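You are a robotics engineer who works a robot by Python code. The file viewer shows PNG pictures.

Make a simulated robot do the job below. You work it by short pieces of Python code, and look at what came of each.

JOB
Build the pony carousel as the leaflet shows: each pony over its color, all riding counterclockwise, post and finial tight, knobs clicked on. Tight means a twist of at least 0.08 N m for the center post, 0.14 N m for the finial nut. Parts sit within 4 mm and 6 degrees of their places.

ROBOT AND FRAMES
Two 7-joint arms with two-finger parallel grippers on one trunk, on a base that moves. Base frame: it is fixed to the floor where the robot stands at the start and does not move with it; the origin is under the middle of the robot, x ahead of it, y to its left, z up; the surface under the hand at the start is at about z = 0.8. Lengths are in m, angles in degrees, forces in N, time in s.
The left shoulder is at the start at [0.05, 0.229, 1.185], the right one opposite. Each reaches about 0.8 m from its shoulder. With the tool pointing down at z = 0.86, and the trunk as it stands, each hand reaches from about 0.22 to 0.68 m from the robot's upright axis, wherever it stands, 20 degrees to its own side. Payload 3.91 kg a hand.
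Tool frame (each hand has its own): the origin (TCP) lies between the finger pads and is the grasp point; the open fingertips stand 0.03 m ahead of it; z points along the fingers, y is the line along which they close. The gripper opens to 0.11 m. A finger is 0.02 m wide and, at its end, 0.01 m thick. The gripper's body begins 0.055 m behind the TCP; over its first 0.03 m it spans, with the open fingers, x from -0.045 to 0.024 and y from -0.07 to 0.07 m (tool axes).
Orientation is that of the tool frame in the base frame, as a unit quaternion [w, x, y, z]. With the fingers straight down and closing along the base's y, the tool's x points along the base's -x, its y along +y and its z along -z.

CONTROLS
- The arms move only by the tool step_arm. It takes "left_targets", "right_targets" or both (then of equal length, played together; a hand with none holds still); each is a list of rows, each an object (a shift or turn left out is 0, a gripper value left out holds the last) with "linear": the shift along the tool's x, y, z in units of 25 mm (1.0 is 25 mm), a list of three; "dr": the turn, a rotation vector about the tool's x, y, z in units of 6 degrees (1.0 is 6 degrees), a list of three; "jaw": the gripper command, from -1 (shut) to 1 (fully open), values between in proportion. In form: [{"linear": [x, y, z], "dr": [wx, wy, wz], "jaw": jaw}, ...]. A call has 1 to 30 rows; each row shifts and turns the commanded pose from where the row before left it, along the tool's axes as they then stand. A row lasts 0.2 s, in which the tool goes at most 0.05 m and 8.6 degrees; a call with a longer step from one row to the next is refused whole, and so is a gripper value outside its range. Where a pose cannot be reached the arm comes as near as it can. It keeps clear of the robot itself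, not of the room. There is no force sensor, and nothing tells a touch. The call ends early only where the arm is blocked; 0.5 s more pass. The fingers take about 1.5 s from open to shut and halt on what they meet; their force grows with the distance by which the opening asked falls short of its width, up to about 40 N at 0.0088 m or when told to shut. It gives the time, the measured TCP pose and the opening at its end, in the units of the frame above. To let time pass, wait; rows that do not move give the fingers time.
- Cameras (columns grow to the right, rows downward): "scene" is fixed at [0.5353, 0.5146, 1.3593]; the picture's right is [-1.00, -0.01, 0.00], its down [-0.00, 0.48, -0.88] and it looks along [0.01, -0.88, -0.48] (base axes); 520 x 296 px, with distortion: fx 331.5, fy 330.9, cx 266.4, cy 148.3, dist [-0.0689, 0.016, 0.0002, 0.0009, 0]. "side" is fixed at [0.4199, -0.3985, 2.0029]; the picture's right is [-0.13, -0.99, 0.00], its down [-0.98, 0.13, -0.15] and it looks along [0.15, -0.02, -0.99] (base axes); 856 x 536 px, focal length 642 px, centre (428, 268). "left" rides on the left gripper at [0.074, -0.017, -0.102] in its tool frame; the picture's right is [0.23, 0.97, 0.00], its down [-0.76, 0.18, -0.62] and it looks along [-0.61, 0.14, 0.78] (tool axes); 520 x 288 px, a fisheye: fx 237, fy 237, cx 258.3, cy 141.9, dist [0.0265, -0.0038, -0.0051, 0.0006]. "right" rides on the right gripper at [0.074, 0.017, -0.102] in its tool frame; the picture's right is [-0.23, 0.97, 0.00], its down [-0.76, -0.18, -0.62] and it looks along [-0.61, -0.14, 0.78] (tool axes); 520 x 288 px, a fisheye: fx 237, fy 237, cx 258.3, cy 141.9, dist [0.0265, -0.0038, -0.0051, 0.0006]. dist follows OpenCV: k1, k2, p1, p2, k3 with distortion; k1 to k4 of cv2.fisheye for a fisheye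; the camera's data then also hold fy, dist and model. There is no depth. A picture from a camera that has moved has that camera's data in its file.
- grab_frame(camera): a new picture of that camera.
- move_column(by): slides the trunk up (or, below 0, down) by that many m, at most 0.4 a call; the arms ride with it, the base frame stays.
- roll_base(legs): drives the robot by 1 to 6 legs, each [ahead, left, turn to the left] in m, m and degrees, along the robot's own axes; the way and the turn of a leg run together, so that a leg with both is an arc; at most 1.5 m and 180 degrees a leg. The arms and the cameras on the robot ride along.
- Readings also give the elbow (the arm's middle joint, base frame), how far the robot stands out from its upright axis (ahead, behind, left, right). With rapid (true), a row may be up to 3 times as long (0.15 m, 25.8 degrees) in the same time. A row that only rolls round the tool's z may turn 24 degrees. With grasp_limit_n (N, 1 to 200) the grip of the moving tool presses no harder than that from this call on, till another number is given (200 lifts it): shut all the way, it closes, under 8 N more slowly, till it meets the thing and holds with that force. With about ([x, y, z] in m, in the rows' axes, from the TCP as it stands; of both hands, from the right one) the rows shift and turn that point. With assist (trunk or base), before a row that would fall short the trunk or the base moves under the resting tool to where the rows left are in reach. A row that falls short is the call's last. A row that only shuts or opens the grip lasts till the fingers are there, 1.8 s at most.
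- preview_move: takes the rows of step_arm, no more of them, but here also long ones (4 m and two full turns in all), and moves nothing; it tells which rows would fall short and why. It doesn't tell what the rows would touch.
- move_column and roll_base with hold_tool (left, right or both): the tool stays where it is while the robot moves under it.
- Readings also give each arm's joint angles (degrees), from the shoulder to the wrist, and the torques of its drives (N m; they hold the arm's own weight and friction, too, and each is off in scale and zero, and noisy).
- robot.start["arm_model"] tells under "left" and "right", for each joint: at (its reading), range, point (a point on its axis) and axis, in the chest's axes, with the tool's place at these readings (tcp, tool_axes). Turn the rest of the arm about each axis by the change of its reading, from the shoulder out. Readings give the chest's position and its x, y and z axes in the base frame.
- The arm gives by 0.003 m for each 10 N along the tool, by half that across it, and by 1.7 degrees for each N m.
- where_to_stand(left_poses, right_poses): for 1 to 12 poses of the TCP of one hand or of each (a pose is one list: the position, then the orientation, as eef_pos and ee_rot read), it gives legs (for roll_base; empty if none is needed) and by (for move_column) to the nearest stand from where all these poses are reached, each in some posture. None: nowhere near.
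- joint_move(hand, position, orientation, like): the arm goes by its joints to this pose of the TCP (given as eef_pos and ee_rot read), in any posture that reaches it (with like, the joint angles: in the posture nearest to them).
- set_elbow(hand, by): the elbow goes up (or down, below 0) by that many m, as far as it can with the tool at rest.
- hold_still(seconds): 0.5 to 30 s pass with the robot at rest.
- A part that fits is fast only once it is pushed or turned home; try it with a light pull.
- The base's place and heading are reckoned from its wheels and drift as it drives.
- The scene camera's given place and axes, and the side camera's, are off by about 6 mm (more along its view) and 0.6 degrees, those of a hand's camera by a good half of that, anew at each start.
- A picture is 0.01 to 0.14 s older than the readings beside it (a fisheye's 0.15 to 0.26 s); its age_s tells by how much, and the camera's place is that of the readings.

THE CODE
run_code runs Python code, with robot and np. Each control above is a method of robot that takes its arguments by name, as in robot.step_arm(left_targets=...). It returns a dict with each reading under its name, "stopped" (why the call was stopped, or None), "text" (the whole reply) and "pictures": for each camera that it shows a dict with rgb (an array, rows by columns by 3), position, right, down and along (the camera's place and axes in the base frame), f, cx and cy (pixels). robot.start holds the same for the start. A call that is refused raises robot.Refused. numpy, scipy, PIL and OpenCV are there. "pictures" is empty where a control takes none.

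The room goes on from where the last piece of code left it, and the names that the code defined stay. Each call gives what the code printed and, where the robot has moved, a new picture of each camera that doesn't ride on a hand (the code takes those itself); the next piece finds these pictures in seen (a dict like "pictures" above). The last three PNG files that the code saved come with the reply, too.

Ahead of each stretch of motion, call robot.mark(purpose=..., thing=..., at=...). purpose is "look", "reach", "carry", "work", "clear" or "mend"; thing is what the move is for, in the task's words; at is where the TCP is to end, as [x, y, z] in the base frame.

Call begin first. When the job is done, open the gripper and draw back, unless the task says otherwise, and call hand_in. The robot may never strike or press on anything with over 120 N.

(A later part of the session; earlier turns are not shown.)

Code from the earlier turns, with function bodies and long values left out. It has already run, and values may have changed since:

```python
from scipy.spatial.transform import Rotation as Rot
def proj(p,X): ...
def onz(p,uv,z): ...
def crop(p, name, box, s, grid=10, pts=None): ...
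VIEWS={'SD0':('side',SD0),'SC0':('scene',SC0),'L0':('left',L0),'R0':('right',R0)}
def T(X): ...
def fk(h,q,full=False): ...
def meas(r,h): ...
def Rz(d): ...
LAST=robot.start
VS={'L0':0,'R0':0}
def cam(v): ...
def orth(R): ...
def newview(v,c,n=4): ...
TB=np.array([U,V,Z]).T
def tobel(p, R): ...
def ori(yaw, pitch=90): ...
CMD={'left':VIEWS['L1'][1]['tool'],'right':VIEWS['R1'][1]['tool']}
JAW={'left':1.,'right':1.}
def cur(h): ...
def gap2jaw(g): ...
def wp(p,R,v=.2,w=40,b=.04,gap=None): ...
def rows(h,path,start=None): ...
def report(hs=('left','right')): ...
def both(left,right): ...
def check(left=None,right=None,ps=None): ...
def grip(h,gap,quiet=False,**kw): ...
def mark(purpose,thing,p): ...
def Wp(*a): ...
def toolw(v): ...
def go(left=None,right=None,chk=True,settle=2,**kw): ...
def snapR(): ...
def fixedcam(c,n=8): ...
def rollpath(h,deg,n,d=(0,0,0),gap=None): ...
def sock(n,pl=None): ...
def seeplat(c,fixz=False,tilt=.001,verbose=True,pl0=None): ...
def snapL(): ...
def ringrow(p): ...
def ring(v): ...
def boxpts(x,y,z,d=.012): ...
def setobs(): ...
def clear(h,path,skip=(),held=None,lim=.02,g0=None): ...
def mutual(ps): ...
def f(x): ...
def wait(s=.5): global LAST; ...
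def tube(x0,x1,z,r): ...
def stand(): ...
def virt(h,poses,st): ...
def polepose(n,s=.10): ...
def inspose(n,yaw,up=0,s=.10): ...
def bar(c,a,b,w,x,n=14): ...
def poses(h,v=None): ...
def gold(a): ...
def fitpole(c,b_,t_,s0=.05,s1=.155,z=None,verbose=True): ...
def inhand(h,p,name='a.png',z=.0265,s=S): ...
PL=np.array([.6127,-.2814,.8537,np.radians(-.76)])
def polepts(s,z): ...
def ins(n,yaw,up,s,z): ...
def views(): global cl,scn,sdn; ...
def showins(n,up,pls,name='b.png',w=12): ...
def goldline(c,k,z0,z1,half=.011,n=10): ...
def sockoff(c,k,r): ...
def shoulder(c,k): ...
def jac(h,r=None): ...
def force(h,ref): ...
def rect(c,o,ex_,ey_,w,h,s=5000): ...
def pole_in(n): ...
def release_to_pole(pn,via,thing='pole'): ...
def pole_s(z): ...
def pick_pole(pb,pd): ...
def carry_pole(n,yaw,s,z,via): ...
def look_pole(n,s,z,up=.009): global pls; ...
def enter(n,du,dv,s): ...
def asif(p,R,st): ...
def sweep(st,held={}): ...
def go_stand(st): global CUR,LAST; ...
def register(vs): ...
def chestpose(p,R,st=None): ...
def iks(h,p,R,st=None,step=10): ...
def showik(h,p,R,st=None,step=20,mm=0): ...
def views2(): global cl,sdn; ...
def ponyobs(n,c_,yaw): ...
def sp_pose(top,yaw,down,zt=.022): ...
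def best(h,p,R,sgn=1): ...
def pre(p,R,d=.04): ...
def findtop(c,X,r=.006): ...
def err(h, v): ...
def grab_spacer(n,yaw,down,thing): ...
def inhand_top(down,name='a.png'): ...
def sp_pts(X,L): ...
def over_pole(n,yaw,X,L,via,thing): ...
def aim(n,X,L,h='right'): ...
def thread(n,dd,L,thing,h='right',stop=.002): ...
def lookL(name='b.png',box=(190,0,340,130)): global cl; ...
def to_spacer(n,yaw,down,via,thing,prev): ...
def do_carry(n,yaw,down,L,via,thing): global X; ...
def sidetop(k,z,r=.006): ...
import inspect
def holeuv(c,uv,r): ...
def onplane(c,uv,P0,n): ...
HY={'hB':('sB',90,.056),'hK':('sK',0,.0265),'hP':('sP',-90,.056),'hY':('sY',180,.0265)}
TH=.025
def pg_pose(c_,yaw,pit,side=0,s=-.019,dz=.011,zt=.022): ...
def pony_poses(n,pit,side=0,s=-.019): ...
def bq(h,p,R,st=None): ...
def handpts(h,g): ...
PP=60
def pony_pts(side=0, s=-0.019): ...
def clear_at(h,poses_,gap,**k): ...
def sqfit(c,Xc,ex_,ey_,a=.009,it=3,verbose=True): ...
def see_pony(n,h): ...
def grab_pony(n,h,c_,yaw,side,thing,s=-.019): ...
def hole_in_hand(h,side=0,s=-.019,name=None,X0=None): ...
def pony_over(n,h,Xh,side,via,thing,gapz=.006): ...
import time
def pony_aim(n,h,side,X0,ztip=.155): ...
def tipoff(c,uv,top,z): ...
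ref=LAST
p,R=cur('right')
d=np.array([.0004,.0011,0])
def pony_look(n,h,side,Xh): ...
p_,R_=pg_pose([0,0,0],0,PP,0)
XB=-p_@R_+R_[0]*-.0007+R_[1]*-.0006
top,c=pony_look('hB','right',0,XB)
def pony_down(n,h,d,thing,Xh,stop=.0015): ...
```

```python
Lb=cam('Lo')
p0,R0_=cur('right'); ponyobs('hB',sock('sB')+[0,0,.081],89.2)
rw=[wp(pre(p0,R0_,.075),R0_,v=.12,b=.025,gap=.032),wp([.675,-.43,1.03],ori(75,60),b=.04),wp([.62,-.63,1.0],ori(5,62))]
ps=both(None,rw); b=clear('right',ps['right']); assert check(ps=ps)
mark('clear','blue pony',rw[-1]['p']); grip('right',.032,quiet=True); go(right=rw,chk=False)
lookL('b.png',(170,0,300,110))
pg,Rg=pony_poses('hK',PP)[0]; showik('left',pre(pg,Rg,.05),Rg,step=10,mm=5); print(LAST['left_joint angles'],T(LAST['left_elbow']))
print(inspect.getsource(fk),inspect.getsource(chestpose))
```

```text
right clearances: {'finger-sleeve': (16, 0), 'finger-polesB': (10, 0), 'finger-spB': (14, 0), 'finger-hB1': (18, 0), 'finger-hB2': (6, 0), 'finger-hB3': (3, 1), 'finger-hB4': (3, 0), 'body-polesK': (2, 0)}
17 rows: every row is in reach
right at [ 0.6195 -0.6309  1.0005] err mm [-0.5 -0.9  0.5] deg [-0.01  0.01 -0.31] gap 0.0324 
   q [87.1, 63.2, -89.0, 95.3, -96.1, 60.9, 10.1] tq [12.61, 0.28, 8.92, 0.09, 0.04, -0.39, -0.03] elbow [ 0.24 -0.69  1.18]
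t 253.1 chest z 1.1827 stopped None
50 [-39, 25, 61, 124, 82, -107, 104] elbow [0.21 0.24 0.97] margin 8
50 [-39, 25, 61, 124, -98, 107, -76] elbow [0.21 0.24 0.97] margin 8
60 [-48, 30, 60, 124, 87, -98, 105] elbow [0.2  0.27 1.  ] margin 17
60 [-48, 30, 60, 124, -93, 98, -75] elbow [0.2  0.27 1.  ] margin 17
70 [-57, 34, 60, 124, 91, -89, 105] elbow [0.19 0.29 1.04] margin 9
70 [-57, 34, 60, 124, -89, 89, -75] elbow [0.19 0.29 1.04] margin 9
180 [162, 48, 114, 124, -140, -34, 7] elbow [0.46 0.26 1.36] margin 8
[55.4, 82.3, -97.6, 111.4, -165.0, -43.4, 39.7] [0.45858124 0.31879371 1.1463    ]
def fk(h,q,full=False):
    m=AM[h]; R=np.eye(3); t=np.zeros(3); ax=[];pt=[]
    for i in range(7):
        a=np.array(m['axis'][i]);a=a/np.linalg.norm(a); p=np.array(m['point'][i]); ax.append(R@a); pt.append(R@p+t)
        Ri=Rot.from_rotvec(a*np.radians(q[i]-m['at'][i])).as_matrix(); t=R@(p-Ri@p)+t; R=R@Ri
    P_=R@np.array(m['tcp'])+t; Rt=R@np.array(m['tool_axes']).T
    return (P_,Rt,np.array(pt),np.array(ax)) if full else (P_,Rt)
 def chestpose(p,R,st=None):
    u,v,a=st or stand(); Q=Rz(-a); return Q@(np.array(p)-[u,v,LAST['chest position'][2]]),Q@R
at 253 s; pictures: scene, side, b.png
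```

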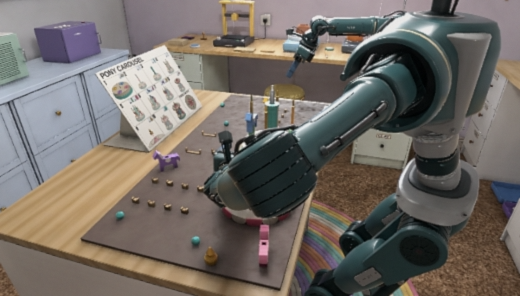

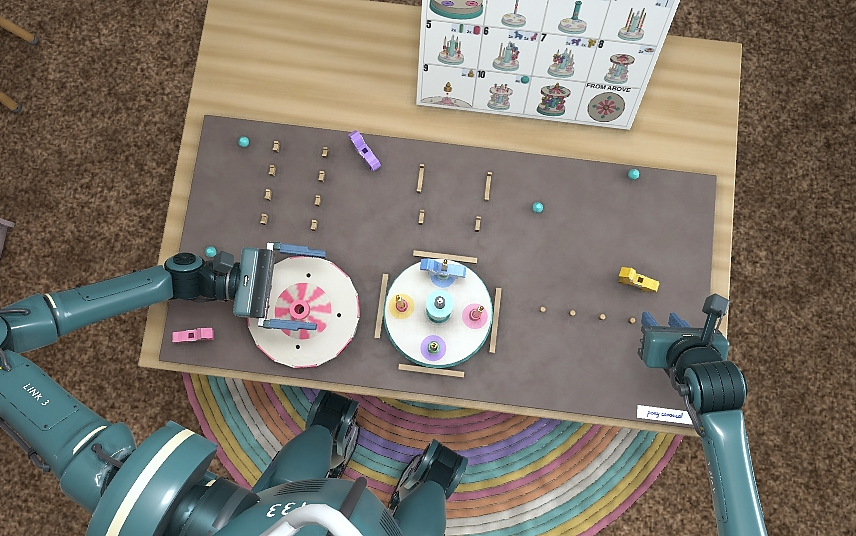

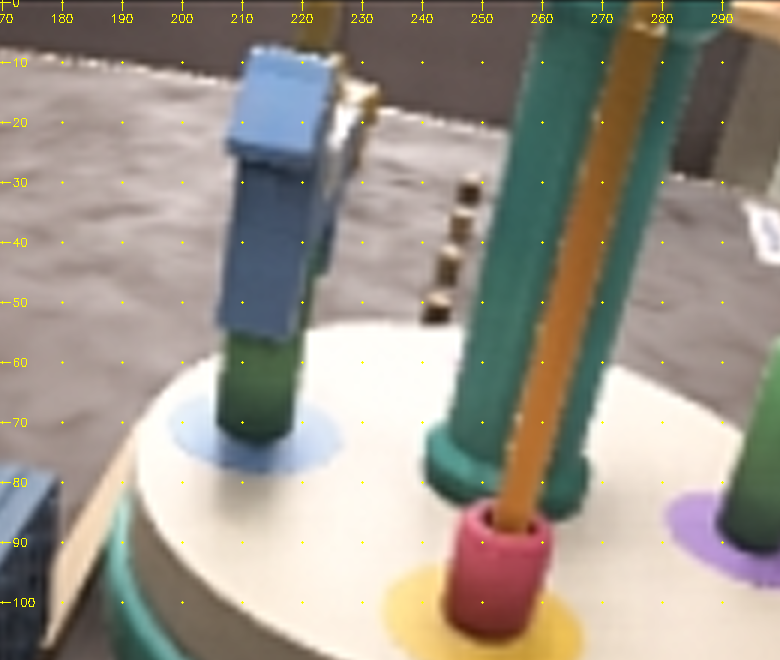

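```python
src=inspect.getsource(iks)
src=src.replace("        if abs(q123[2])>150: q123=[((y+360)%360-180)*ax[0][1],(180-x if x>0 else -180-x)*ax[1][0],((z+360)%360-180)*ax[2][2]] if abs(x)>33 else q123\n",
"        alt=[((y+360)%360-180)*ax[0][1],(180-x if x>0 else -180-x)*ax[1][0],((z+360)%360-180)*ax[2][2]]\n")
src=src.replace("            q=np.r_[q123,q4,b5*ax[4][2],b6*ax[5][1],b7*ax[6][2]]; m=np.minimum(q-lim[:,0],lim[:,1]-q).min()\n            u,v,aa",
"          for qq in(q123,alt):\n            q=np.r_[qq,q4,b5*ax[4][2],b6*ax[5][1],b7*ax[6][2]]; m=np.minimum(q-lim[:,0],lim[:,1]-q).min()\n            u,v,aa")
exec(src)
P3=pony_poses('hK',PP)
for p,R in [(pre(*P3[0],.05),P3[0][1])]+P3:
    print(p.round(3))
    for sw,q,e,m in iks('left',p,R,None,10):
        if m>3 and q[5]>0: print('  ',sw,q.round(0).astype(int).tolist(),'elbow',e.round(2),'margin',round(m))
```

```text
[0.506 0.204 0.902]
   50 [-39, 25, 61, 124, -98, 107, -76] elbow [0.21 0.24 0.97] margin 8
   60 [-48, 30, 60, 124, -93, 98, -75] elbow [0.2  0.27 1.  ] margin 17
   70 [-57, 34, 60, 124, -89, 89, -75] elbow [0.19 0.29 1.04] margin 9
   80 [114, 141, -120, 124, -84, 81, -75] elbow [0.19 0.31 1.08] margin 6
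   90 [104, 137, -118, 124, -80, 72, -76] elbow [0.19 0.33 1.12] margin 10
   100 [93, 133, -116, 124, -74, 63, -79] elbow [0.21 0.34 1.16] margin 14
   110 [81, 130, -111, 124, -68, 54, -82] elbow [0.22 0.34 1.2 ] margin 17
   120 [68, 127, -106, 124, -60, 46, -87] elbow [0.25 0.35 1.24] margin 20
   130 [53, 125, -99, 124, -50, 39, -95] elbow [0.28 0.34 1.28] margin 20
   140 [38, 124, -92, 124, -37, 33, -106] elbow [0.31 0.33 1.31] margin 20
   150 [23, 125, -84, 124, -19, 29, -121] elbow [0.35 0.32 1.33] margin 20
   160 [8, 126, -77, 124, 2, 27, -140] elbow [0.38 0.3  1.35] margin 20
   170 [-6, 128, -71, 124, 23, 29, -159] elbow [0.42 0.28 1.36] margin 13
[0.511 0.179 0.858]
   40 [-31, 17, 55, 123, -111, 110, -81] elbow [0.22 0.19 0.93] margin 5
   50 [-38, 22, 52, 123, -105, 102, -78] elbow [0.2  0.22 0.95] margin 13
   60 [-46, 27, 50, 123, -101, 93, -76] elbow [0.19 0.25 0.99] margin 20
   70 [-53, 33, 49, 123, -96, 84, -75] elbow [0.19 0.28 1.02] margin 13
   80 [-61, 39, 49, 123, -92, 75, -74] elbow [0.2  0.31 1.06] margin 5
   80 [119, 141, -131, 123, -92, 75, -74] elbow [0.2  0.31 1.06] margin 6
   90 [110, 136, -130, 123, -87, 66, -74] elbow [0.21 0.33 1.1 ] margin 11
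   100 [100, 130, -128, 123, -82, 57, -75] elbow [0.22 0.34 1.14] margin 17
   110 [89, 125, -124, 123, -76, 49, -77] elbow [0.24 0.35 1.18] margin 21
   120 [75, 121, -117, 123, -69, 40, -81] elbow [0.27 0.35 1.21] margin 21
   130 [59, 117, -108, 123, -59, 32, -87] elbow [0.3  0.35 1.24] margin 21
   140 [39, 116, -96, 123, -45, 25, -99] elbow [0.34 0.35 1.27] margin 21
   150 [19, 116, -83, 123, -22, 20, -118] elbow [0.38 0.33 1.29] margin 21
   160 [0, 118, -71, 123, 8, 19, -145] elbow [0.41 0.32 1.31] margin 21
   170 [164, 59, 118, 123, 35, 22, -169] elbow [0.45 0.29 1.32] margin 3
   170 [-16, 121, -62, 123, 35, 22, -169] elbow [0.45 0.29 1.32] margin 3
[ 0.582 -0.347  1.048]
   80 [85, -1, -80, 98, -122, 112, 108] elbow [ 0.6  -0.07  1.16] margin 3
   90 [93, 0, -87, 98, -115, 105, 112] elbow [ 0.6  -0.07  1.2 ] margin 10
   100 [100, 0, -94, 98, -108, 98, 115] elbow [ 0.6  -0.07  1.24] margin 17
   110 [107, -1, -100, 98, -101, 90, 117] elbow [ 0.59 -0.07  1.27] margin 22
   120 [115, -3, -107, 98, -95, 83, 118] elbow [ 0.58 -0.07  1.31] margin 20
   130 [122, -5, -113, 98, -88, 75, 118] elbow [ 0.55 -0.08  1.34] margin 18
   140 [128, -9, -119, 98, -82, 68, 117] elbow [ 0.53 -0.09  1.36] margin 14
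   150 [135, -12, -124, 98, -74, 60, 115] elbow [ 0.5  -0.1   1.39] margin 11
   160 [141, -17, -130, 98, -66, 53, 112] elbow [ 0.47 -0.11  1.4 ] margin 6
[ 0.582 -0.347  0.913]
   60 [59, -1, -80, 95, -151, 109, 99] elbow [ 0.56 -0.06  1.03] margin 6
   70 [66, 0, -86, 95, -142, 105, 106] elbow [ 0.58 -0.06  1.06] margin 10
   80 [73, 0, -93, 95, -135, 100, 112] elbow [ 0.59 -0.06  1.09] margin 15
   90 [81, -1, -100, 95, -127, 94, 116] elbow [ 0.6  -0.07  1.13] margin 21
   100 [88, -2, -107, 95, -121, 88, 121] elbow [ 0.6  -0.08  1.16] margin 21
   110 [94, -5, -113, 95, -114, 81, 124] elbow [ 0.59 -0.09  1.2 ] margin 18
   120 [101, -8, -119, 95, -108, 74, 127] elbow [ 0.58 -0.11  1.23] margin 15
   130 [107, -12, -125, 95, -102, 67, 129] elbow [ 0.57 -0.12  1.26] margin 11
   140 [113, -17, -131, 95, -96, 60, 130] elbow [ 0.55 -0.14  1.29] margin 6
at 253 s; pictures: none, as the robot has not moved
```

```python
def fkT(h,q):
    u,v,a=stand(); P_,R=fk(h,q); return Rz(a)@P_+[u,v,LAST['chest position'][2]],Rz(a)@orth(R)
def jpath(h,q1,n=16,gap=None):
    q0=np.array(LAST[h+'_joint angles']); f=(1-np.cos(np.linspace(0,np.pi,n+1)[1:]))/2
    return [(*fkT(h,q0+(np.array(q1)-q0)*x),JAW[h] if gap is None else gap2jaw(gap)) for x in f]
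pg,Rg=P3[0]; pp=pre(pg,Rg,.05)
for sw in(100,110,120):
    q1=[x[1] for x in iks('left',pp,Rg,None,10) if x[0]==sw and x[3]>3 and x[1][5]>0][0]
    path=jpath('left',q1); print(sw,[p.round(2).tolist() for p,R,j in path[::2]]); clear('left',path,lim=.03); check(ps={'left':path})
lw=[wp(pp+[.02,0,.04],ori(-80,45),gap=.034),wp(pp,Rg)]; check(left=lw)
```

```text
100 [[0.62, -0.05, 0.94], [0.65, -0.02, 0.94], [0.7, 0.04, 0.94], [0.72, 0.13, 0.93], [0.68, 0.21, 0.91], [0.61, 0.24, 0.9], [0.54, 0.22, 0.89], [0.51, 0.21, 0.9]]
left clearances: {'finger-finial': (1, 9), 'finger-hK3': (20, 12), 'finger-hK4': (8, 12)}
16 rows: every row is in reach
110 [[0.62, -0.05, 0.94], [0.65, -0.03, 0.94], [0.69, 0.03, 0.94], [0.71, 0.12, 0.92], [0.67, 0.2, 0.9], [0.6, 0.23, 0.89], [0.54, 0.22, 0.89], [0.51, 0.21, 0.9]]
left clearances: {'finger-k2': (28, 8), 'finger-finial': (-6, 9), 'finger-hK4': (1, 11), 'finger-hK3': (13, 12), 'finger-hK2': (28, 12)}
16 rows: every row is in reach
120 [[0.62, -0.05, 0.94], [0.65, -0.03, 0.94], [0.69, 0.03, 0.93], [0.7, 0.11, 0.91], [0.66, 0.18, 0.89], [0.59, 0.22, 0.88], [0.54, 0.21, 0.89], [0.51, 0.21, 0.9]]
left clearances: {'finger-k2': (29, 8), 'finger-finial': (4, 9), 'finger-mat': (24, 9), 'finger-hK3': (7, 11), 'finger-hK4': (-4, 11), 'finger-hK2': (21, 11)}
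16 rows: every row is in reach
12 rows: left hand would fall short: row 3, 4, 5, 6, 7, 8, 9, 10, 11 (row 3: joint 3, 5 at its end (1 is at the shoulder); short by 0.029 m and 4.0 degrees; another posture of the arm reaches the last pose; with assist the robot looks for a place from which the rows are in reach)
at 253 s; pictures: scene, side
```

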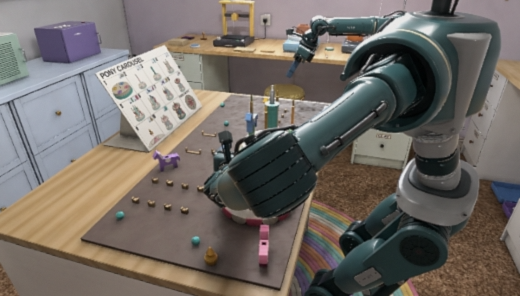

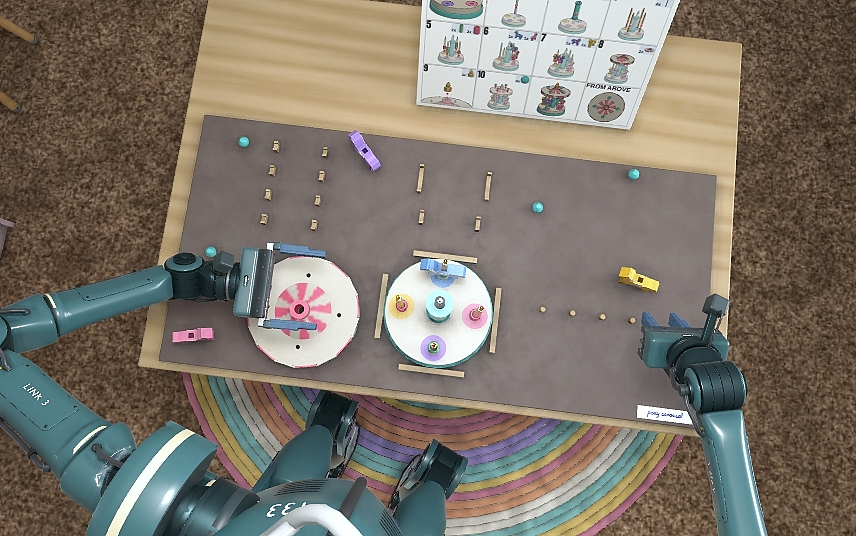

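```python
hi=pp+[0,0.015,.065]
q1=[x[1] for x in iks('left',hi,Rg,None,10) if x[0]==110 and x[3]>3 and x[1][5]>0][0]; print(q1.round())
q0=np.array(LAST['left_joint angles'])
lw=[wp(*fkT('left',q0+(q1-q0)*f),v=.2,w=40,b=.03,gap=.034) for f in np.linspace(0,.9,10)[1:]]+[wp(pp+[0,0.004,.02],Rg,b=.02),wp(pp,Rg,v=.1)]
ps=both(lw,None); clear('left',ps['left'],lim=.04); check(ps=ps); print([p.round(2).tolist() for p,R,j in ps['left'][::2]])
viaK=[wp([.56,.05,1.02],ori(-58,PP),b=.06),wp([.575,-.17,1.125],ori(-25,PP),b=.05),wp([.575,-.32,1.125],ori(-4,PP),b=.03)]
chain=ps['left'][::-1][::2][::-1]+[(pg,Rg,0),(pg+[0,0,.05],Rg,0)]+[(w_['p'],w_['R'],0) for w_ in viaK]+[(*P3[1],0),(*P3[2],0)]
print(len(chain),robot.preview_move(left_targets=rows('left',chain))['text'])
```

```text
[ 72. 134. -95. 125. -57.  61. -84.]
left clearances: {'finger-hK4': (24, 18), 'finger-hK3': (33, 18)}
19 rows: every row is in reach
[[0.62, -0.05, 0.95], [0.64, -0.03, 0.95], [0.68, 0.01, 0.95], [0.71, 0.06, 0.94], [0.72, 0.12, 0.94], [0.7, 0.19, 0.93], [0.64, 0.23, 0.93], [0.56, 0.24, 0.94], [0.51, 0.21, 0.92], [0.51, 0.2, 0.9]]
17 left hand would fall short: row 13, 14, 15, 16, 17 (row 13: joint 2, 4 at its end (1 is at the shoulder); short by 0.05 m and 6.0 degrees; another posture of the arm reaches the last pose; with assist the robot looks for a place from which the rows are in reach)
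at 253 s; pictures: scene, side
```

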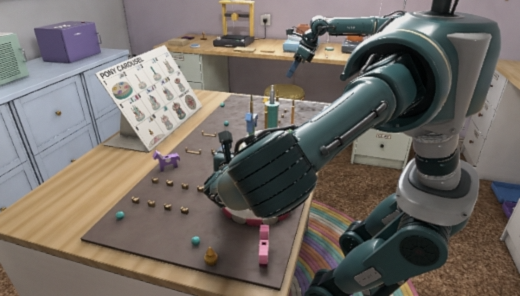

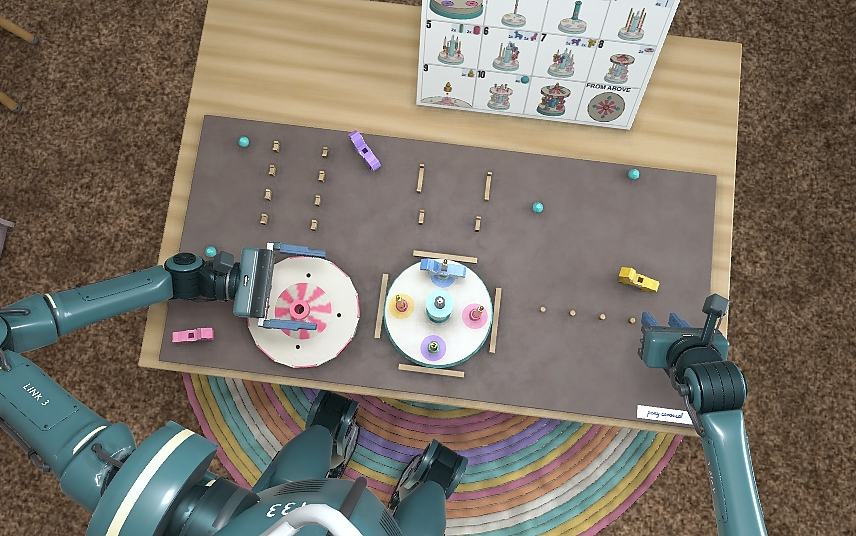

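```python
def tryvia(h,pre_,via,post):
    chain=pre_+[(w_['p'],w_['R'],0) for w_ in via]+[(*x,0) for x in post]
    print(len(chain),robot.preview_move(**{h+'_targets':rows(h,chain)})['text'][:260])
pre_=ps['left'][::-1][::2][::-1]+[(pg,Rg,0),(pg+[0,0,.05],Rg,0)]
for viaK in ([wp([.60,.17,.96],ori(-70,PP),b=.05),wp([.68,.03,1.04],ori(-45,PP),b=.06),wp([.66,-.17,1.125],ori(-20,PP),b=.05),wp([.60,-.32,1.125],ori(-4,PP),b=.03)],
  [wp([.64,.17,.96],ori(-70,PP),b=.05),wp([.74,.0,1.04],ori(-45,PP),b=.06),wp([.70,-.2,1.125],ori(-20,PP),b=.05),wp([.60,-.33,1.125],ori(-4,PP),b=.03)],
  [wp([.58,.12,.93],ori(-75,PP),b=.05),wp([.64,-.05,.98],ori(-55,PP),b=.06),wp([.64,-.17,1.11],ori(-25,PP),b=.05),wp([.60,-.32,1.125],ori(-4,PP),b=.03)]):
    tryvia('left',pre_,viaK,P3[1:])
```

```text
18 left hand would fall short: row 14, 15, 16, 17, 18 (row 14: joint 2, 5 at its end (1 is at the shoulder); short by 0.023 m and 3.0 degrees; another posture of the arm reaches the last pose; with assist the robot looks for a place from which the rows are in rea
18 left hand would fall short: row 14, 15, 16, 17, 18 (row 14: joint 2, 5 at its end (1 is at the shoulder); short by 0.046 m and 5.0 degrees; another posture of the arm reaches the last pose; with assist the robot looks for a place from which the rows are in rea
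18 left hand would fall short: row 16, 17, 18 (row 16: joint 1, 2 at its end (1 is at the shoulder); short by 0.113 m and 16.0 degrees; another posture of the arm reaches the last pose; with assist the robot looks for a place from which the rows are in reach)
at 253 s; pictures: scene, side
```

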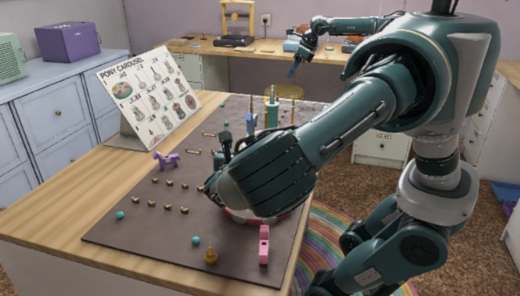

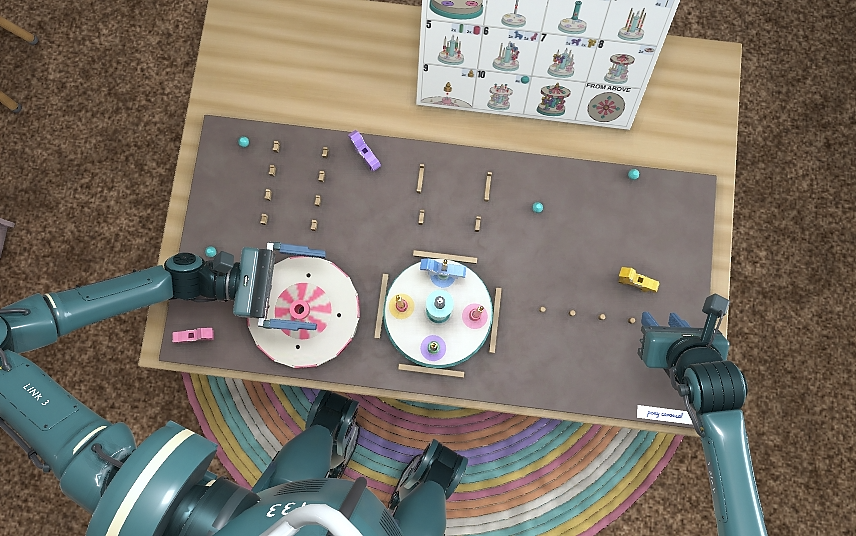

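```python
def ikq(h,p,R,sw,j2hi=False,sgn=1):
    c=[x for x in iks(h,p,R,None,10) if x[0]==sw and x[1][5]*sgn>0 and (x[1][1]>90)==j2hi and x[3]>-3]
    return c[0][1] if c else None
def jline(h,qa,qb,n): return [(*fkT(h,qa+(qb-qa)*f),0) for f in np.linspace(0,1,n+1)[1:]]
mid=(np.array([.61,-.14,1.12]),ori(-25,PP))
for sw,hi_ in((110,True),(60,False)):
    qa=ikq('left',pp+[0,.01,.05],Rg,sw,hi_); ql=ikq('left',pg+[0,0,.06],Rg,sw,hi_); print(qa.round(),ql.round())
    A=jline('left',q0,qa,8); print([p.round(2).tolist() for p,R,j in A])
    for sw2 in(80,110):
        qm=ikq('left',*mid,sw2); 
        if qm is None: continue
        B=jline('left',ql,qm,8); print(sw2,qm.round(),[p.round(2).tolist() for p,R,j in B])
        tryvia('left',A+[(pp,Rg,0),(pg,Rg,0),(pg+[0,0,.06],Rg,0)]+B,[wp([.60,-.32,1.125],ori(-4,PP))],P3[1:])
```

```text
[ 74. 133. -99. 125. -60.  59. -84.] [  78.  129. -107.  129.  -68.   53.  -76.]
[[0.67, -0.01, 0.95], [0.71, 0.05, 0.94], [0.72, 0.11, 0.94], [0.7, 0.17, 0.93], [0.66, 0.21, 0.92], [0.61, 0.23, 0.92], [0.56, 0.23, 0.93], [0.51, 0.21, 0.95]]
80 [  91.   46.  -67.  134. -103.  101.   77.] [[0.54, 0.14, 0.93], [0.56, 0.11, 0.94], [0.58, 0.07, 0.96], [0.6, 0.03, 0.99], [0.62, -0.01, 1.01], [0.62, -0.05, 1.05], [0.62, -0.1, 1.08], [0.61, -0.14, 1.12]]
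22 left hand would fall short: row 14, 15, 16, 17, 18, 19, 20, 21, 22 (row 14: joint 2, 5 at its end (1 is at the shoulder); short by 0.037 m and 5.0 degrees; another posture of the arm reaches the last pose; with assist the robot looks for a place from which the
110 [ 131.   47. -109.  134.  -92.   74.   80.] [[0.55, 0.13, 0.93], [0.57, 0.08, 0.95], [0.59, 0.03, 0.97], [0.61, -0.01, 1.0], [0.62, -0.05, 1.03], [0.62, -0.08, 1.06], [0.62, -0.11, 1.09], [0.61, -0.14, 1.12]]
22 left hand would fall short: row 15, 16, 17, 18, 19, 20, 21, 22 (row 15: joint 2, 5 at its end (1 is at the shoulder); short by 0.019 m and 3.0 degrees; another posture of the arm reaches the last pose; with assist the robot looks for a place from which the row
[-50.  34.  69. 125. -85. 102. -70.] [-48.  32.  59. 129. -92.  98. -68.]
[[0.67, -0.1, 0.96], [0.71, -0.11, 0.97], [0.74, -0.1, 0.97], [0.75, -0.06, 0.96], [0.73, -0.0, 0.94], [0.68, 0.07, 0.93], [0.6, 0.15, 0.93], [0.51, 0.21, 0.95]]
80 [  91.   46.  -67.  134. -103.  101.   77.] [[0.56, 0.09, 0.93], [0.59, 0.02, 0.96], [0.6, -0.05, 0.99], [0.6, -0.1, 1.03], [0.59, -0.14, 1.06], [0.59, -0.15, 1.08], [0.6, -0.15, 1.1], [0.61, -0.14, 1.12]]
22 left hand would fall short: row 16, 17, 18, 19, 20, 21, 22 (row 16: joint 2, 5 at its end (1 is at the shoulder); short by 0.025 m and 4.0 degrees; another posture of the arm reaches the last pose; with assist the robot looks for a place from which the rows ar
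110 [ 131.   47. -109.  134.  -92.   74.   80.] [[0.57, 0.06, 0.94], [0.6, -0.05, 0.99], [0.59, -0.13, 1.05], [0.56, -0.19, 1.09], [0.54, -0.21, 1.1], [0.55, -0.21, 1.1], [0.57, -0.18, 1.1], [0.61, -0.14, 1.12]]
22 left hand would fall short: row 16, 17, 18, 19, 20, 21, 22 (row 16: joint 2, 5 at its end (1 is at the shoulder); short by 0.025 m and 7.0 degrees; another posture of the arm reaches the last pose; with assist the robot looks for a place from which the rows ar
at 253 s; pictures: scene, side
```

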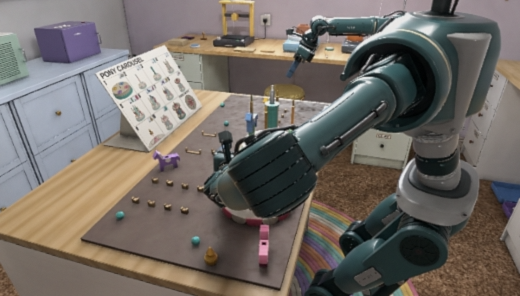

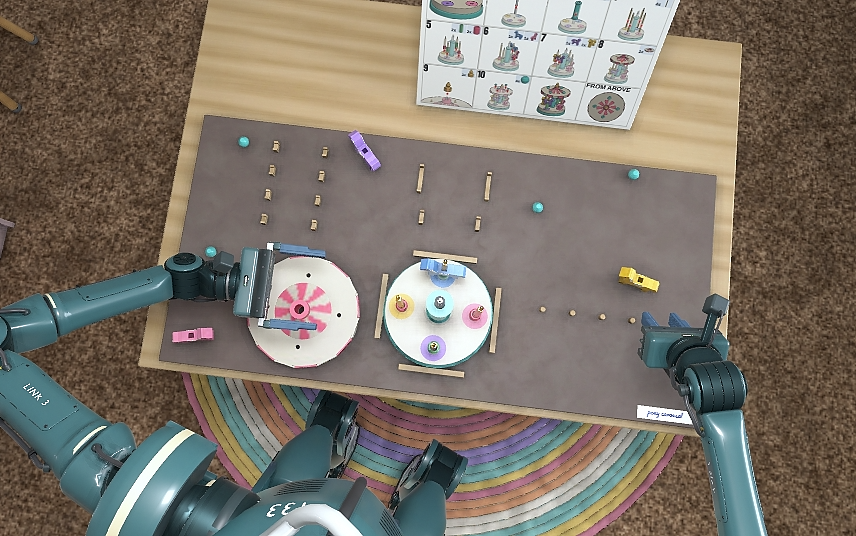

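```python
p0,R0_=cur('left'); lw=[wp([.612,.02,1.015],R0_,v=.12,gap=.034)]
ps=both(lw,None); clear('left',ps['left'],g0=.11); assert check(ps=ps)
mark('reach','pink pony',pg); go(left=lw,chk=False,settle=0)
q0=np.array(LAST['left_joint angles'])
for tgt in(pp,pp+[0,.008,.03]):
  for sw,hi_ in((100,True),(110,True),(60,False)):
    qa=ikq('left',tgt,Rg,sw,hi_); path=jpath('left',qa); a,b_=cur('left')[0],tgt
    dev=max(np.linalg.norm(np.cross(p-a,(b_-a)/np.linalg.norm(b_-a))) for p,R,j in path)
    print(sw,qa.round(),'dev',round(dev,3),[p.round(2).tolist() for p,R,j in path[1::2]]); clear('left',path,lim=.04)
```

```text
left clearances: {}
7 rows: left hand would fall short: row 3, 4, 5, 6, 7 (row 3: joint 3, 5 at its end (1 is at the shoulder); short by 0.003 m and 0.0 degrees; another posture of the arm reaches the last pose; with assist the robot looks for a place from which the rows are in reach)
Traceback (most recent call last):
  File "code113", line 2, in <module>
    ps=both(lw,None); clear('left',ps['left'],g0=.11); assert check(ps=ps)
                                                              ~~~~~^^^^^^^
AssertionError
at 253 s; pictures: scene, side
```

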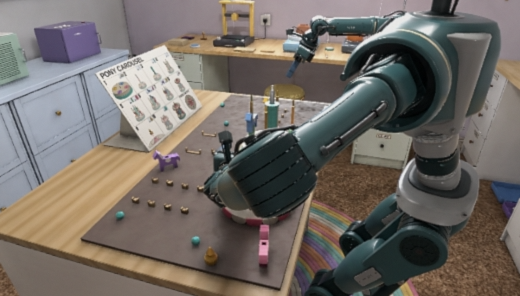

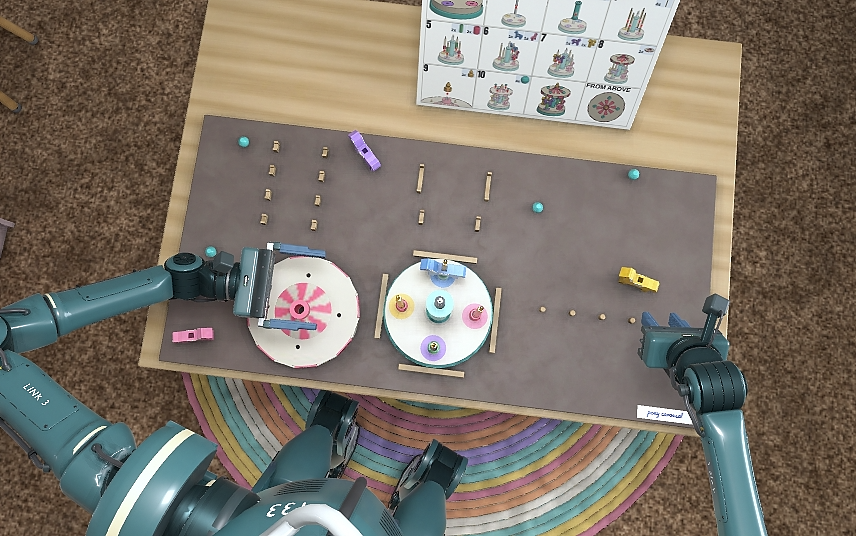

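```python
q0=np.array(LAST['left_joint angles'])
for tgt in(pp+[0,.015,.06],pp+[0.01,.015,.10]):
  for sw,hi_ in((90,True),(100,True),(110,True),(60,False)):
    qa=ikq('left',tgt,Rg,sw,hi_)
    if qa is None: continue
    path=jpath('left',qa); a,b_=cur('left')[0],tgt
    dev=max(np.linalg.norm(np.cross(p-a,(b_-a)/np.linalg.norm(b_-a))) for p,R,j in path)
    print(sw,qa.round(),'dev',round(dev,3),[p.round(2).tolist() for p,R,j in path[1::2]]); clear('left',path,lim=.06)
import re
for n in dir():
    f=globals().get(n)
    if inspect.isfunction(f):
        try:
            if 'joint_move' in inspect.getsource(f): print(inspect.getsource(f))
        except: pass
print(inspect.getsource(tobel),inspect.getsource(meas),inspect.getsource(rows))
```

```text
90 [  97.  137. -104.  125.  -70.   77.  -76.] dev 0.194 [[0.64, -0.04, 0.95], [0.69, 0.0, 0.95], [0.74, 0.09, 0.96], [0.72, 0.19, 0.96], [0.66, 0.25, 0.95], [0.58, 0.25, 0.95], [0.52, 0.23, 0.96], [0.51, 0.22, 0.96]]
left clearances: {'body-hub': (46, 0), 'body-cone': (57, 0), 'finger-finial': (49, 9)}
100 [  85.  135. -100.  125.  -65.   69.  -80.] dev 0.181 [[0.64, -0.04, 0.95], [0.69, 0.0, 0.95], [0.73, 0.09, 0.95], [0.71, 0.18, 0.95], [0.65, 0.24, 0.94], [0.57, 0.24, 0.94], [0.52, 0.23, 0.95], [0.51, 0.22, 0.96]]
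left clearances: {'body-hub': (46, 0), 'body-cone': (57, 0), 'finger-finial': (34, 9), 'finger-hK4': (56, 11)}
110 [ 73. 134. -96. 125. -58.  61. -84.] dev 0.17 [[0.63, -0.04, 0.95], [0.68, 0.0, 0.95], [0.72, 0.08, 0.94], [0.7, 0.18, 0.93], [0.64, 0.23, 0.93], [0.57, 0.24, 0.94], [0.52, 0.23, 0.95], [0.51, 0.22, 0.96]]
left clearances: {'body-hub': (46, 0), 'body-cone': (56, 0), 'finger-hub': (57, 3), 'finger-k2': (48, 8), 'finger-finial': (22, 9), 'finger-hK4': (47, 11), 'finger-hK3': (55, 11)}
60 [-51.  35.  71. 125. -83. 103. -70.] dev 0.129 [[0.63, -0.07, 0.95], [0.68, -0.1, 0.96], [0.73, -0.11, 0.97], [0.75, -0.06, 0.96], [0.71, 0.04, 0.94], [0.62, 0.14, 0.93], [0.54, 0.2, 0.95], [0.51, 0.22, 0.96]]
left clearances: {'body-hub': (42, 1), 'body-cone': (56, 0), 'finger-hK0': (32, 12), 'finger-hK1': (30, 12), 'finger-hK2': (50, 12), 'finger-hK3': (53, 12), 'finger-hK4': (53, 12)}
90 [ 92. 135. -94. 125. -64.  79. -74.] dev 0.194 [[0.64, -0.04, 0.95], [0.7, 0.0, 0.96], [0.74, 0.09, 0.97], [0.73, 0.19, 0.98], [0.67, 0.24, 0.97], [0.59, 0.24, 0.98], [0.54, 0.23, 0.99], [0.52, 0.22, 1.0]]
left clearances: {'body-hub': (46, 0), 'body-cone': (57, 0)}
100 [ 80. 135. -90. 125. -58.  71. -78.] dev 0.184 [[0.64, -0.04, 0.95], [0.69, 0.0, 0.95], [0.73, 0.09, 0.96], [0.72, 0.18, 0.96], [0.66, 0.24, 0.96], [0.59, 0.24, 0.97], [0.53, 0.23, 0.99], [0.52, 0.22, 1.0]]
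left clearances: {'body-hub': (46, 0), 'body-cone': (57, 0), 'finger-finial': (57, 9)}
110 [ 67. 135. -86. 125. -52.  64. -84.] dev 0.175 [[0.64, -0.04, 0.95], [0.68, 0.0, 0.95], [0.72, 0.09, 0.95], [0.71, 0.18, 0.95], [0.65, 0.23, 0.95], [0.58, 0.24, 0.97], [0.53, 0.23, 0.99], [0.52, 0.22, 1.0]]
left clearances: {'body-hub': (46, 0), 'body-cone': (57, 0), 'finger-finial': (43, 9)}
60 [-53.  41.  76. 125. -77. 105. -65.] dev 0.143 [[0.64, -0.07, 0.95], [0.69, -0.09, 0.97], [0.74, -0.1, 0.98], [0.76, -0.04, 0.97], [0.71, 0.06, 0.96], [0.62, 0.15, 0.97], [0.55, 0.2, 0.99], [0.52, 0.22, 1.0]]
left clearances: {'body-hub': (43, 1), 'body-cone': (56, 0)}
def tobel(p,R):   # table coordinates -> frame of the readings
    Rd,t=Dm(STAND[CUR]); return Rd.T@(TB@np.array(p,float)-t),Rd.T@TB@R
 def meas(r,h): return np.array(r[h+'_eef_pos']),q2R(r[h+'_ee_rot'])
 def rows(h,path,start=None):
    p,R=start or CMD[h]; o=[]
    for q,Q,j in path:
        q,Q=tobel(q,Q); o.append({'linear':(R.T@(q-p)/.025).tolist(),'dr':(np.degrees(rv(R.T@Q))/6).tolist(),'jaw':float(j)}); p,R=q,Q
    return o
at 253 s; pictures: none, as the robot has not moved
```

```python
def R2q(R): x,y,z,w=Rot.from_matrix(R).as_quat(); return [float(w),float(x),float(y),float(z)]
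def jmove(h,p,R,like):
    global LAST
    P_,Q=tobel(p,R); LAST=robot.joint_move(hand=h,position=[float(x) for x in P_],orientation=R2q(Q),like=[float(x) for x in like]); CMD[h]=(P_,Q); report([h])
tgt=pp+[0.003,.015,.075]; qa=ikq('left',tgt,Rg,60,False); print(qa.round())
mark('reach','pink pony',pg); jmove('left',tgt,Rg,qa)
lw=[wp(pp,Rg,v=.08,gap=.034)]; ps=both(lw,None); clear('left',ps['left'],g0=.11)
pre_=[(pp,Rg,0),(pg,Rg,0),(pg+[0,0,.05],Rg,0)]
for viaK in ([wp([.60,.12,.96],ori(-66,PP),b=.05),wp([.65,-.03,1.04],ori(-45,PP),b=.06),wp([.64,-.17,1.125],ori(-20,PP),b=.05),wp([.60,-.32,1.125],ori(-4,PP),b=.03)],
  [wp([.58,.08,.94],ori(-70,PP),b=.05),wp([.62,-.07,1.0],ori(-48,PP),b=.06),wp([.62,-.17,1.11],ori(-25,PP),b=.05),wp([.60,-.32,1.125],ori(-4,PP),b=.03)]):
    tryvia('left',pre_,viaK,P3[1:])
```

```text
[-52.  37.  73. 125. -81. 104. -68.]
left at [0.509  0.2177 0.9779] err mm [ 0.1 -0.9  1.3] deg [ 0.14 -0.   -0.02] gap 0.1095 
   q [-49.9, 36.6, 72.0, 124.7, -82.2, 104.8, -68.2] tq [-2.43, 6.47, 4.71, 1.57, 0.5, -0.23, 0.09] elbow [0.21 0.29 1.03]
t 258.5 chest z 1.1857 stopped None
left clearances: {}
9 every row is in reach
9 every row is in reach
at 258 s; pictures: scene, side
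```

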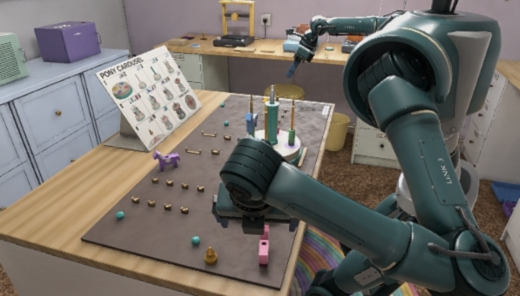

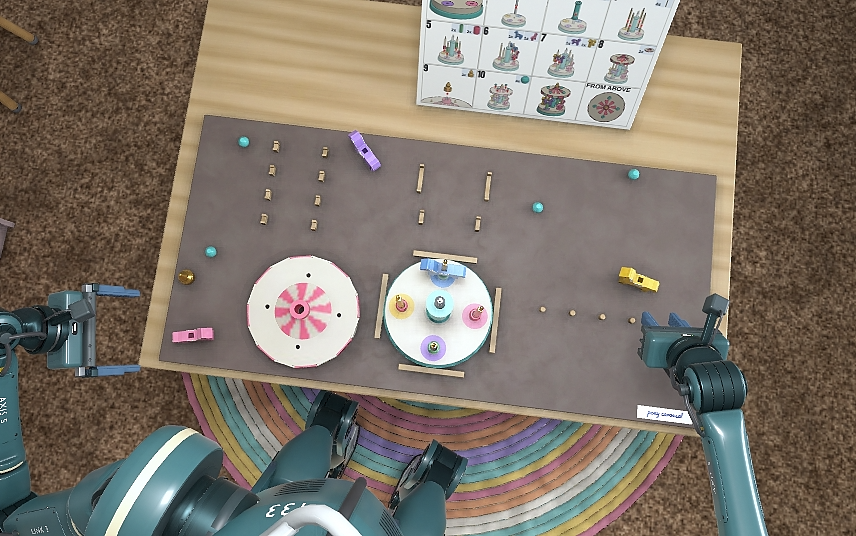

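```python
newview('F1','left',5); SD=fixedcam('side',10); SC=fixedcam('scene',10)
go(left=lw)
cK,yK=see_pony('hK','left'); VIEWS['F2']=VIEWS['Pp']; VS['F2']=VS['Pp']
crop(cam('F1'),'b.png',(0,0,520,288),2.4,20); crop(cam('F2'),'c.png',(0,0,520,288),2.4,20)
```

```text
6 rows: every row is in reach
left at [0.5067 0.2031 0.9021] err mm [ 0.8 -0.6  0.5] deg [-0.16 -0.07 -0.01] gap 0.0513 
   q [-49.1, 30.8, 59.0, 123.4, -92.9, 96.2, -74.9] tq [-2.68, 5.03, 4.6, 2.79, 0.44, -0.29, 0.0] elbow [0.19 0.27 1.01]
t 260.6 chest z 1.1857 stopped None
hole d mm [ 0.21 -0.1 ] turn 1.9 sides [9.36 9.17] cost 13.3
hK [0.5162 0.1517 0.8502] moved [-0.5  2.   0. ] yaw -76.7
left {'read': [0.8, -0.6, 0.5], 'fk': [2.2, -0.3, 0.1], 'cam': [1.3, -0.0, -0.1]} [0.5059 0.2036 0.9016]
at 261 s; pictures: scene, side, a.png, b.png, c.png
```

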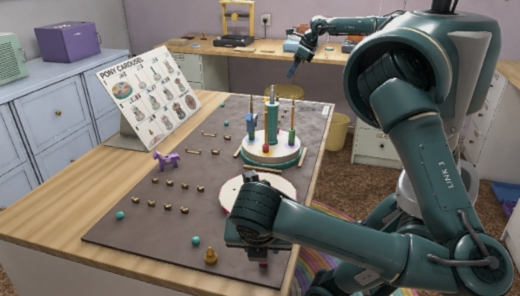

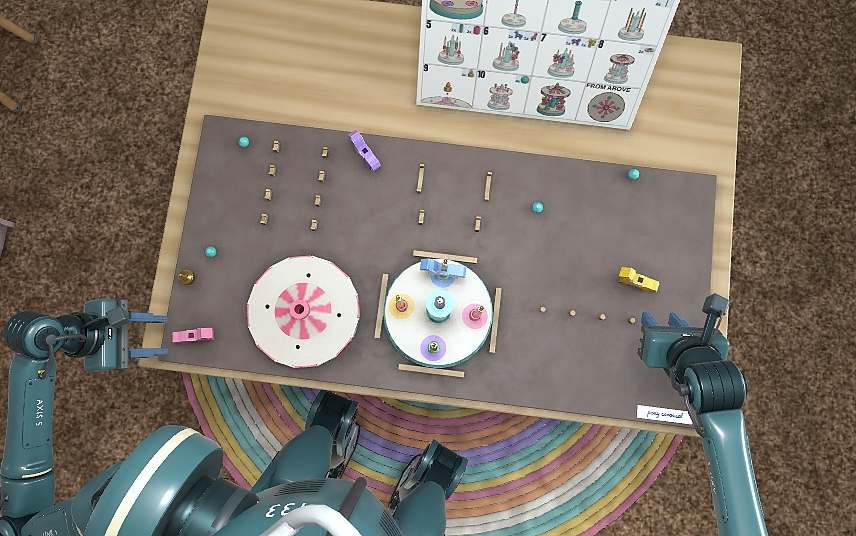

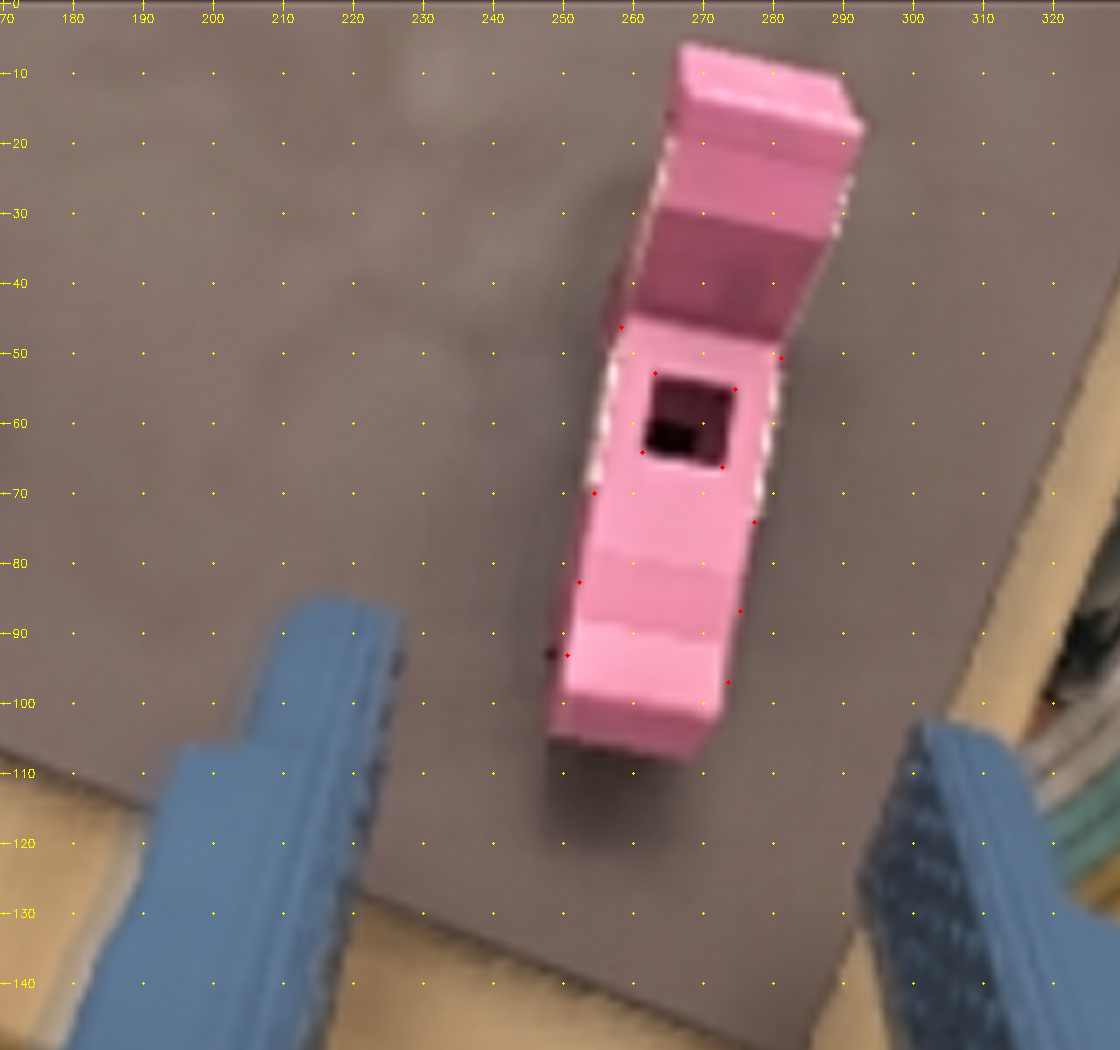

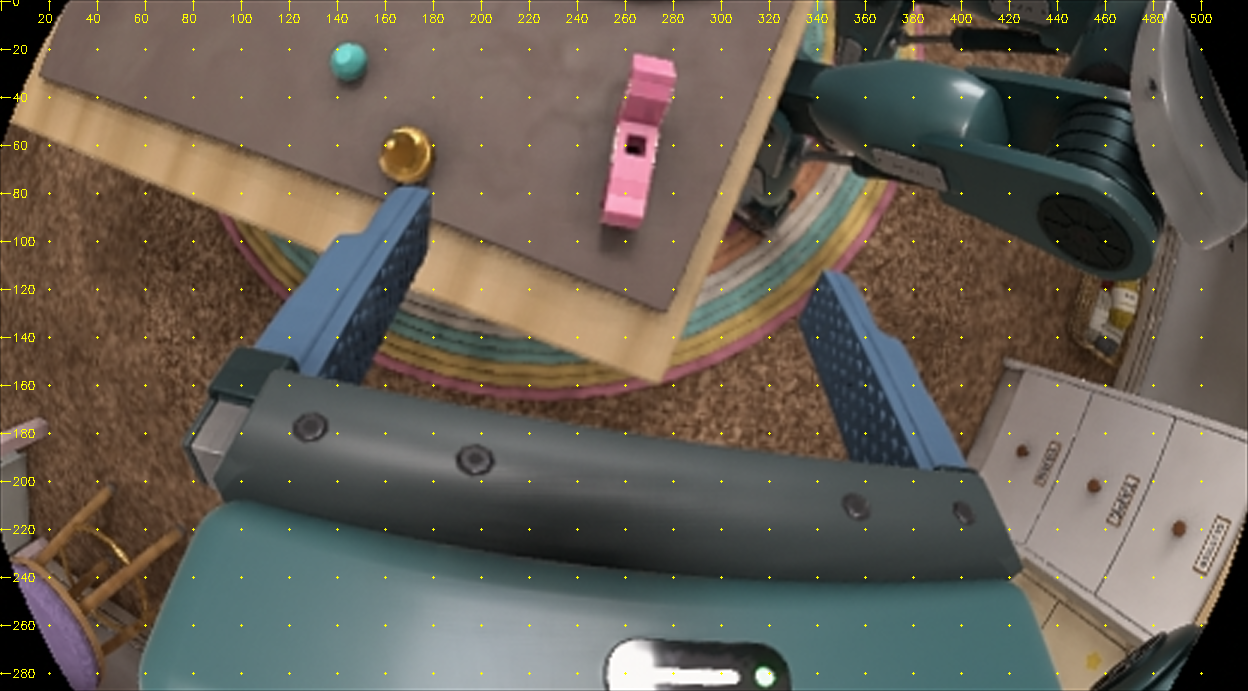

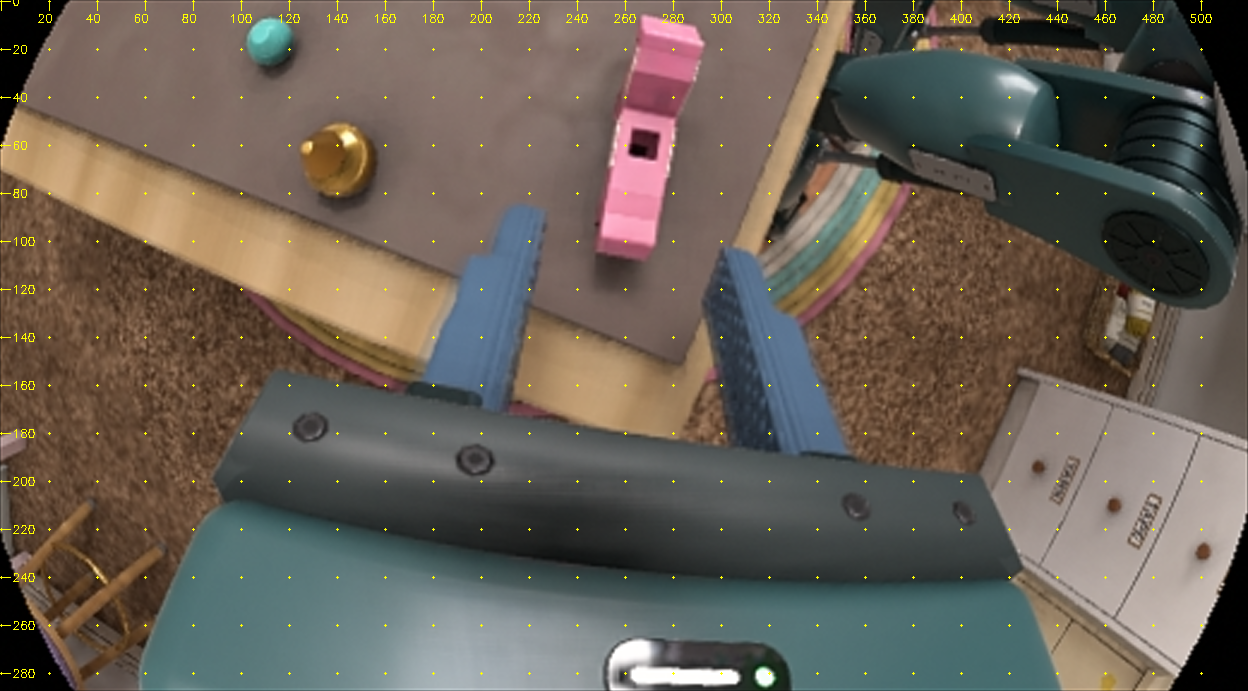

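```python
TH=.024
grab_pony('hK','left',cK,-77.5,0,'pink pony'); time.sleep(.3)
XK,tK=hole_in_hand('left'); newview('F3','left',4)
viaK=[wp([.59,.09,.96],ori(-68,PP),b=.05),wp([.625,-.07,1.04],ori(-46,PP),b=.06),wp([.615,-.18,1.115],ori(-24,PP),b=.05),wp([.586,-.325,1.115],ori(-3,PP),b=.03)]
w,p,b=pony_over('hK','left',XK,0,viaK,'pink pony',gapz=.005)
assert check(left=w) and all(d>.003 for k,(d,i) in b.items() if i>0)
print(T(LAST['right_elbow']))
mark('carry','pink pony',p); go(left=w,chk=False)
XK_,dd,top,c=pony_aim('hK','left',0,XK)
```

```text
left at [0.5091 0.1824 0.8575] err mm [-0.1  1.1 -0.6] deg [-0.08 -0.02 -0.06] gap 0.0171 
   q [-47.5, 28.1, 50.1, 122.5, -99.7, 90.2, -75.6] tq [-2.33, 5.41, 4.57, 3.16, 0.51, -0.22, 0.04] elbow [0.19 0.26 1.  ]
t 263.6 chest z 1.1857 stopped None
hole d mm [ 0.13 -0.31] turn 0.9 sides [9.07 9.22] cost 9.7
hole in hand (along, left) mm [0.8 0.3 0. ]
left clearances: {'held-mat': (2, 0), 'held-post': (16, 17), 'held-polesK': (4, 22), 'finger-polesK': (15, 22)}
hands apart 173 at row 22
23 rows: every row is in reach
[ 0.23803376 -0.69067131  1.1765    ]
left at [ 0.5813 -0.346   1.0443] err mm [ 0.3  1.2 -1.5] deg [-0.15 -0.22 -0.38] gap 0.0171 
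   q [101.9, -0.2, -96.7, 98.6, -106.4, 94.8, 115.8] tq [11.94, 1.65, 6.64, -1.1, -0.46, 0.15, -0.01] elbow [ 0.6  -0.07  1.25]
t 269.1 chest z 1.1855 stopped None
hole d mm [-0.82  0.73] turn 1.1 sides [9.25 9.11] cost 34.8
hole in hand (along, left) mm [-0.1 -0.1  0. ]
plat [ 0.6125 -0.2801  0.8537] turn -1.03 d mm [-0.2  1.3  0. ] sd [0.4 0.4 1. ] ['sY', 'sP', 'sK'] cost 1.3
left {'read': [0.3, 1.2, -1.5], 'fk': [1.0, 0.9, -2.5], 'cam': [0.1, -0.4, -2.0]} [ 0.581  -0.3472  1.0458]
pole minus hole [-0.7  0.9] belly above tip 3.5
at 269 s; pictures: scene, side, a.png, b.png, c.png
```

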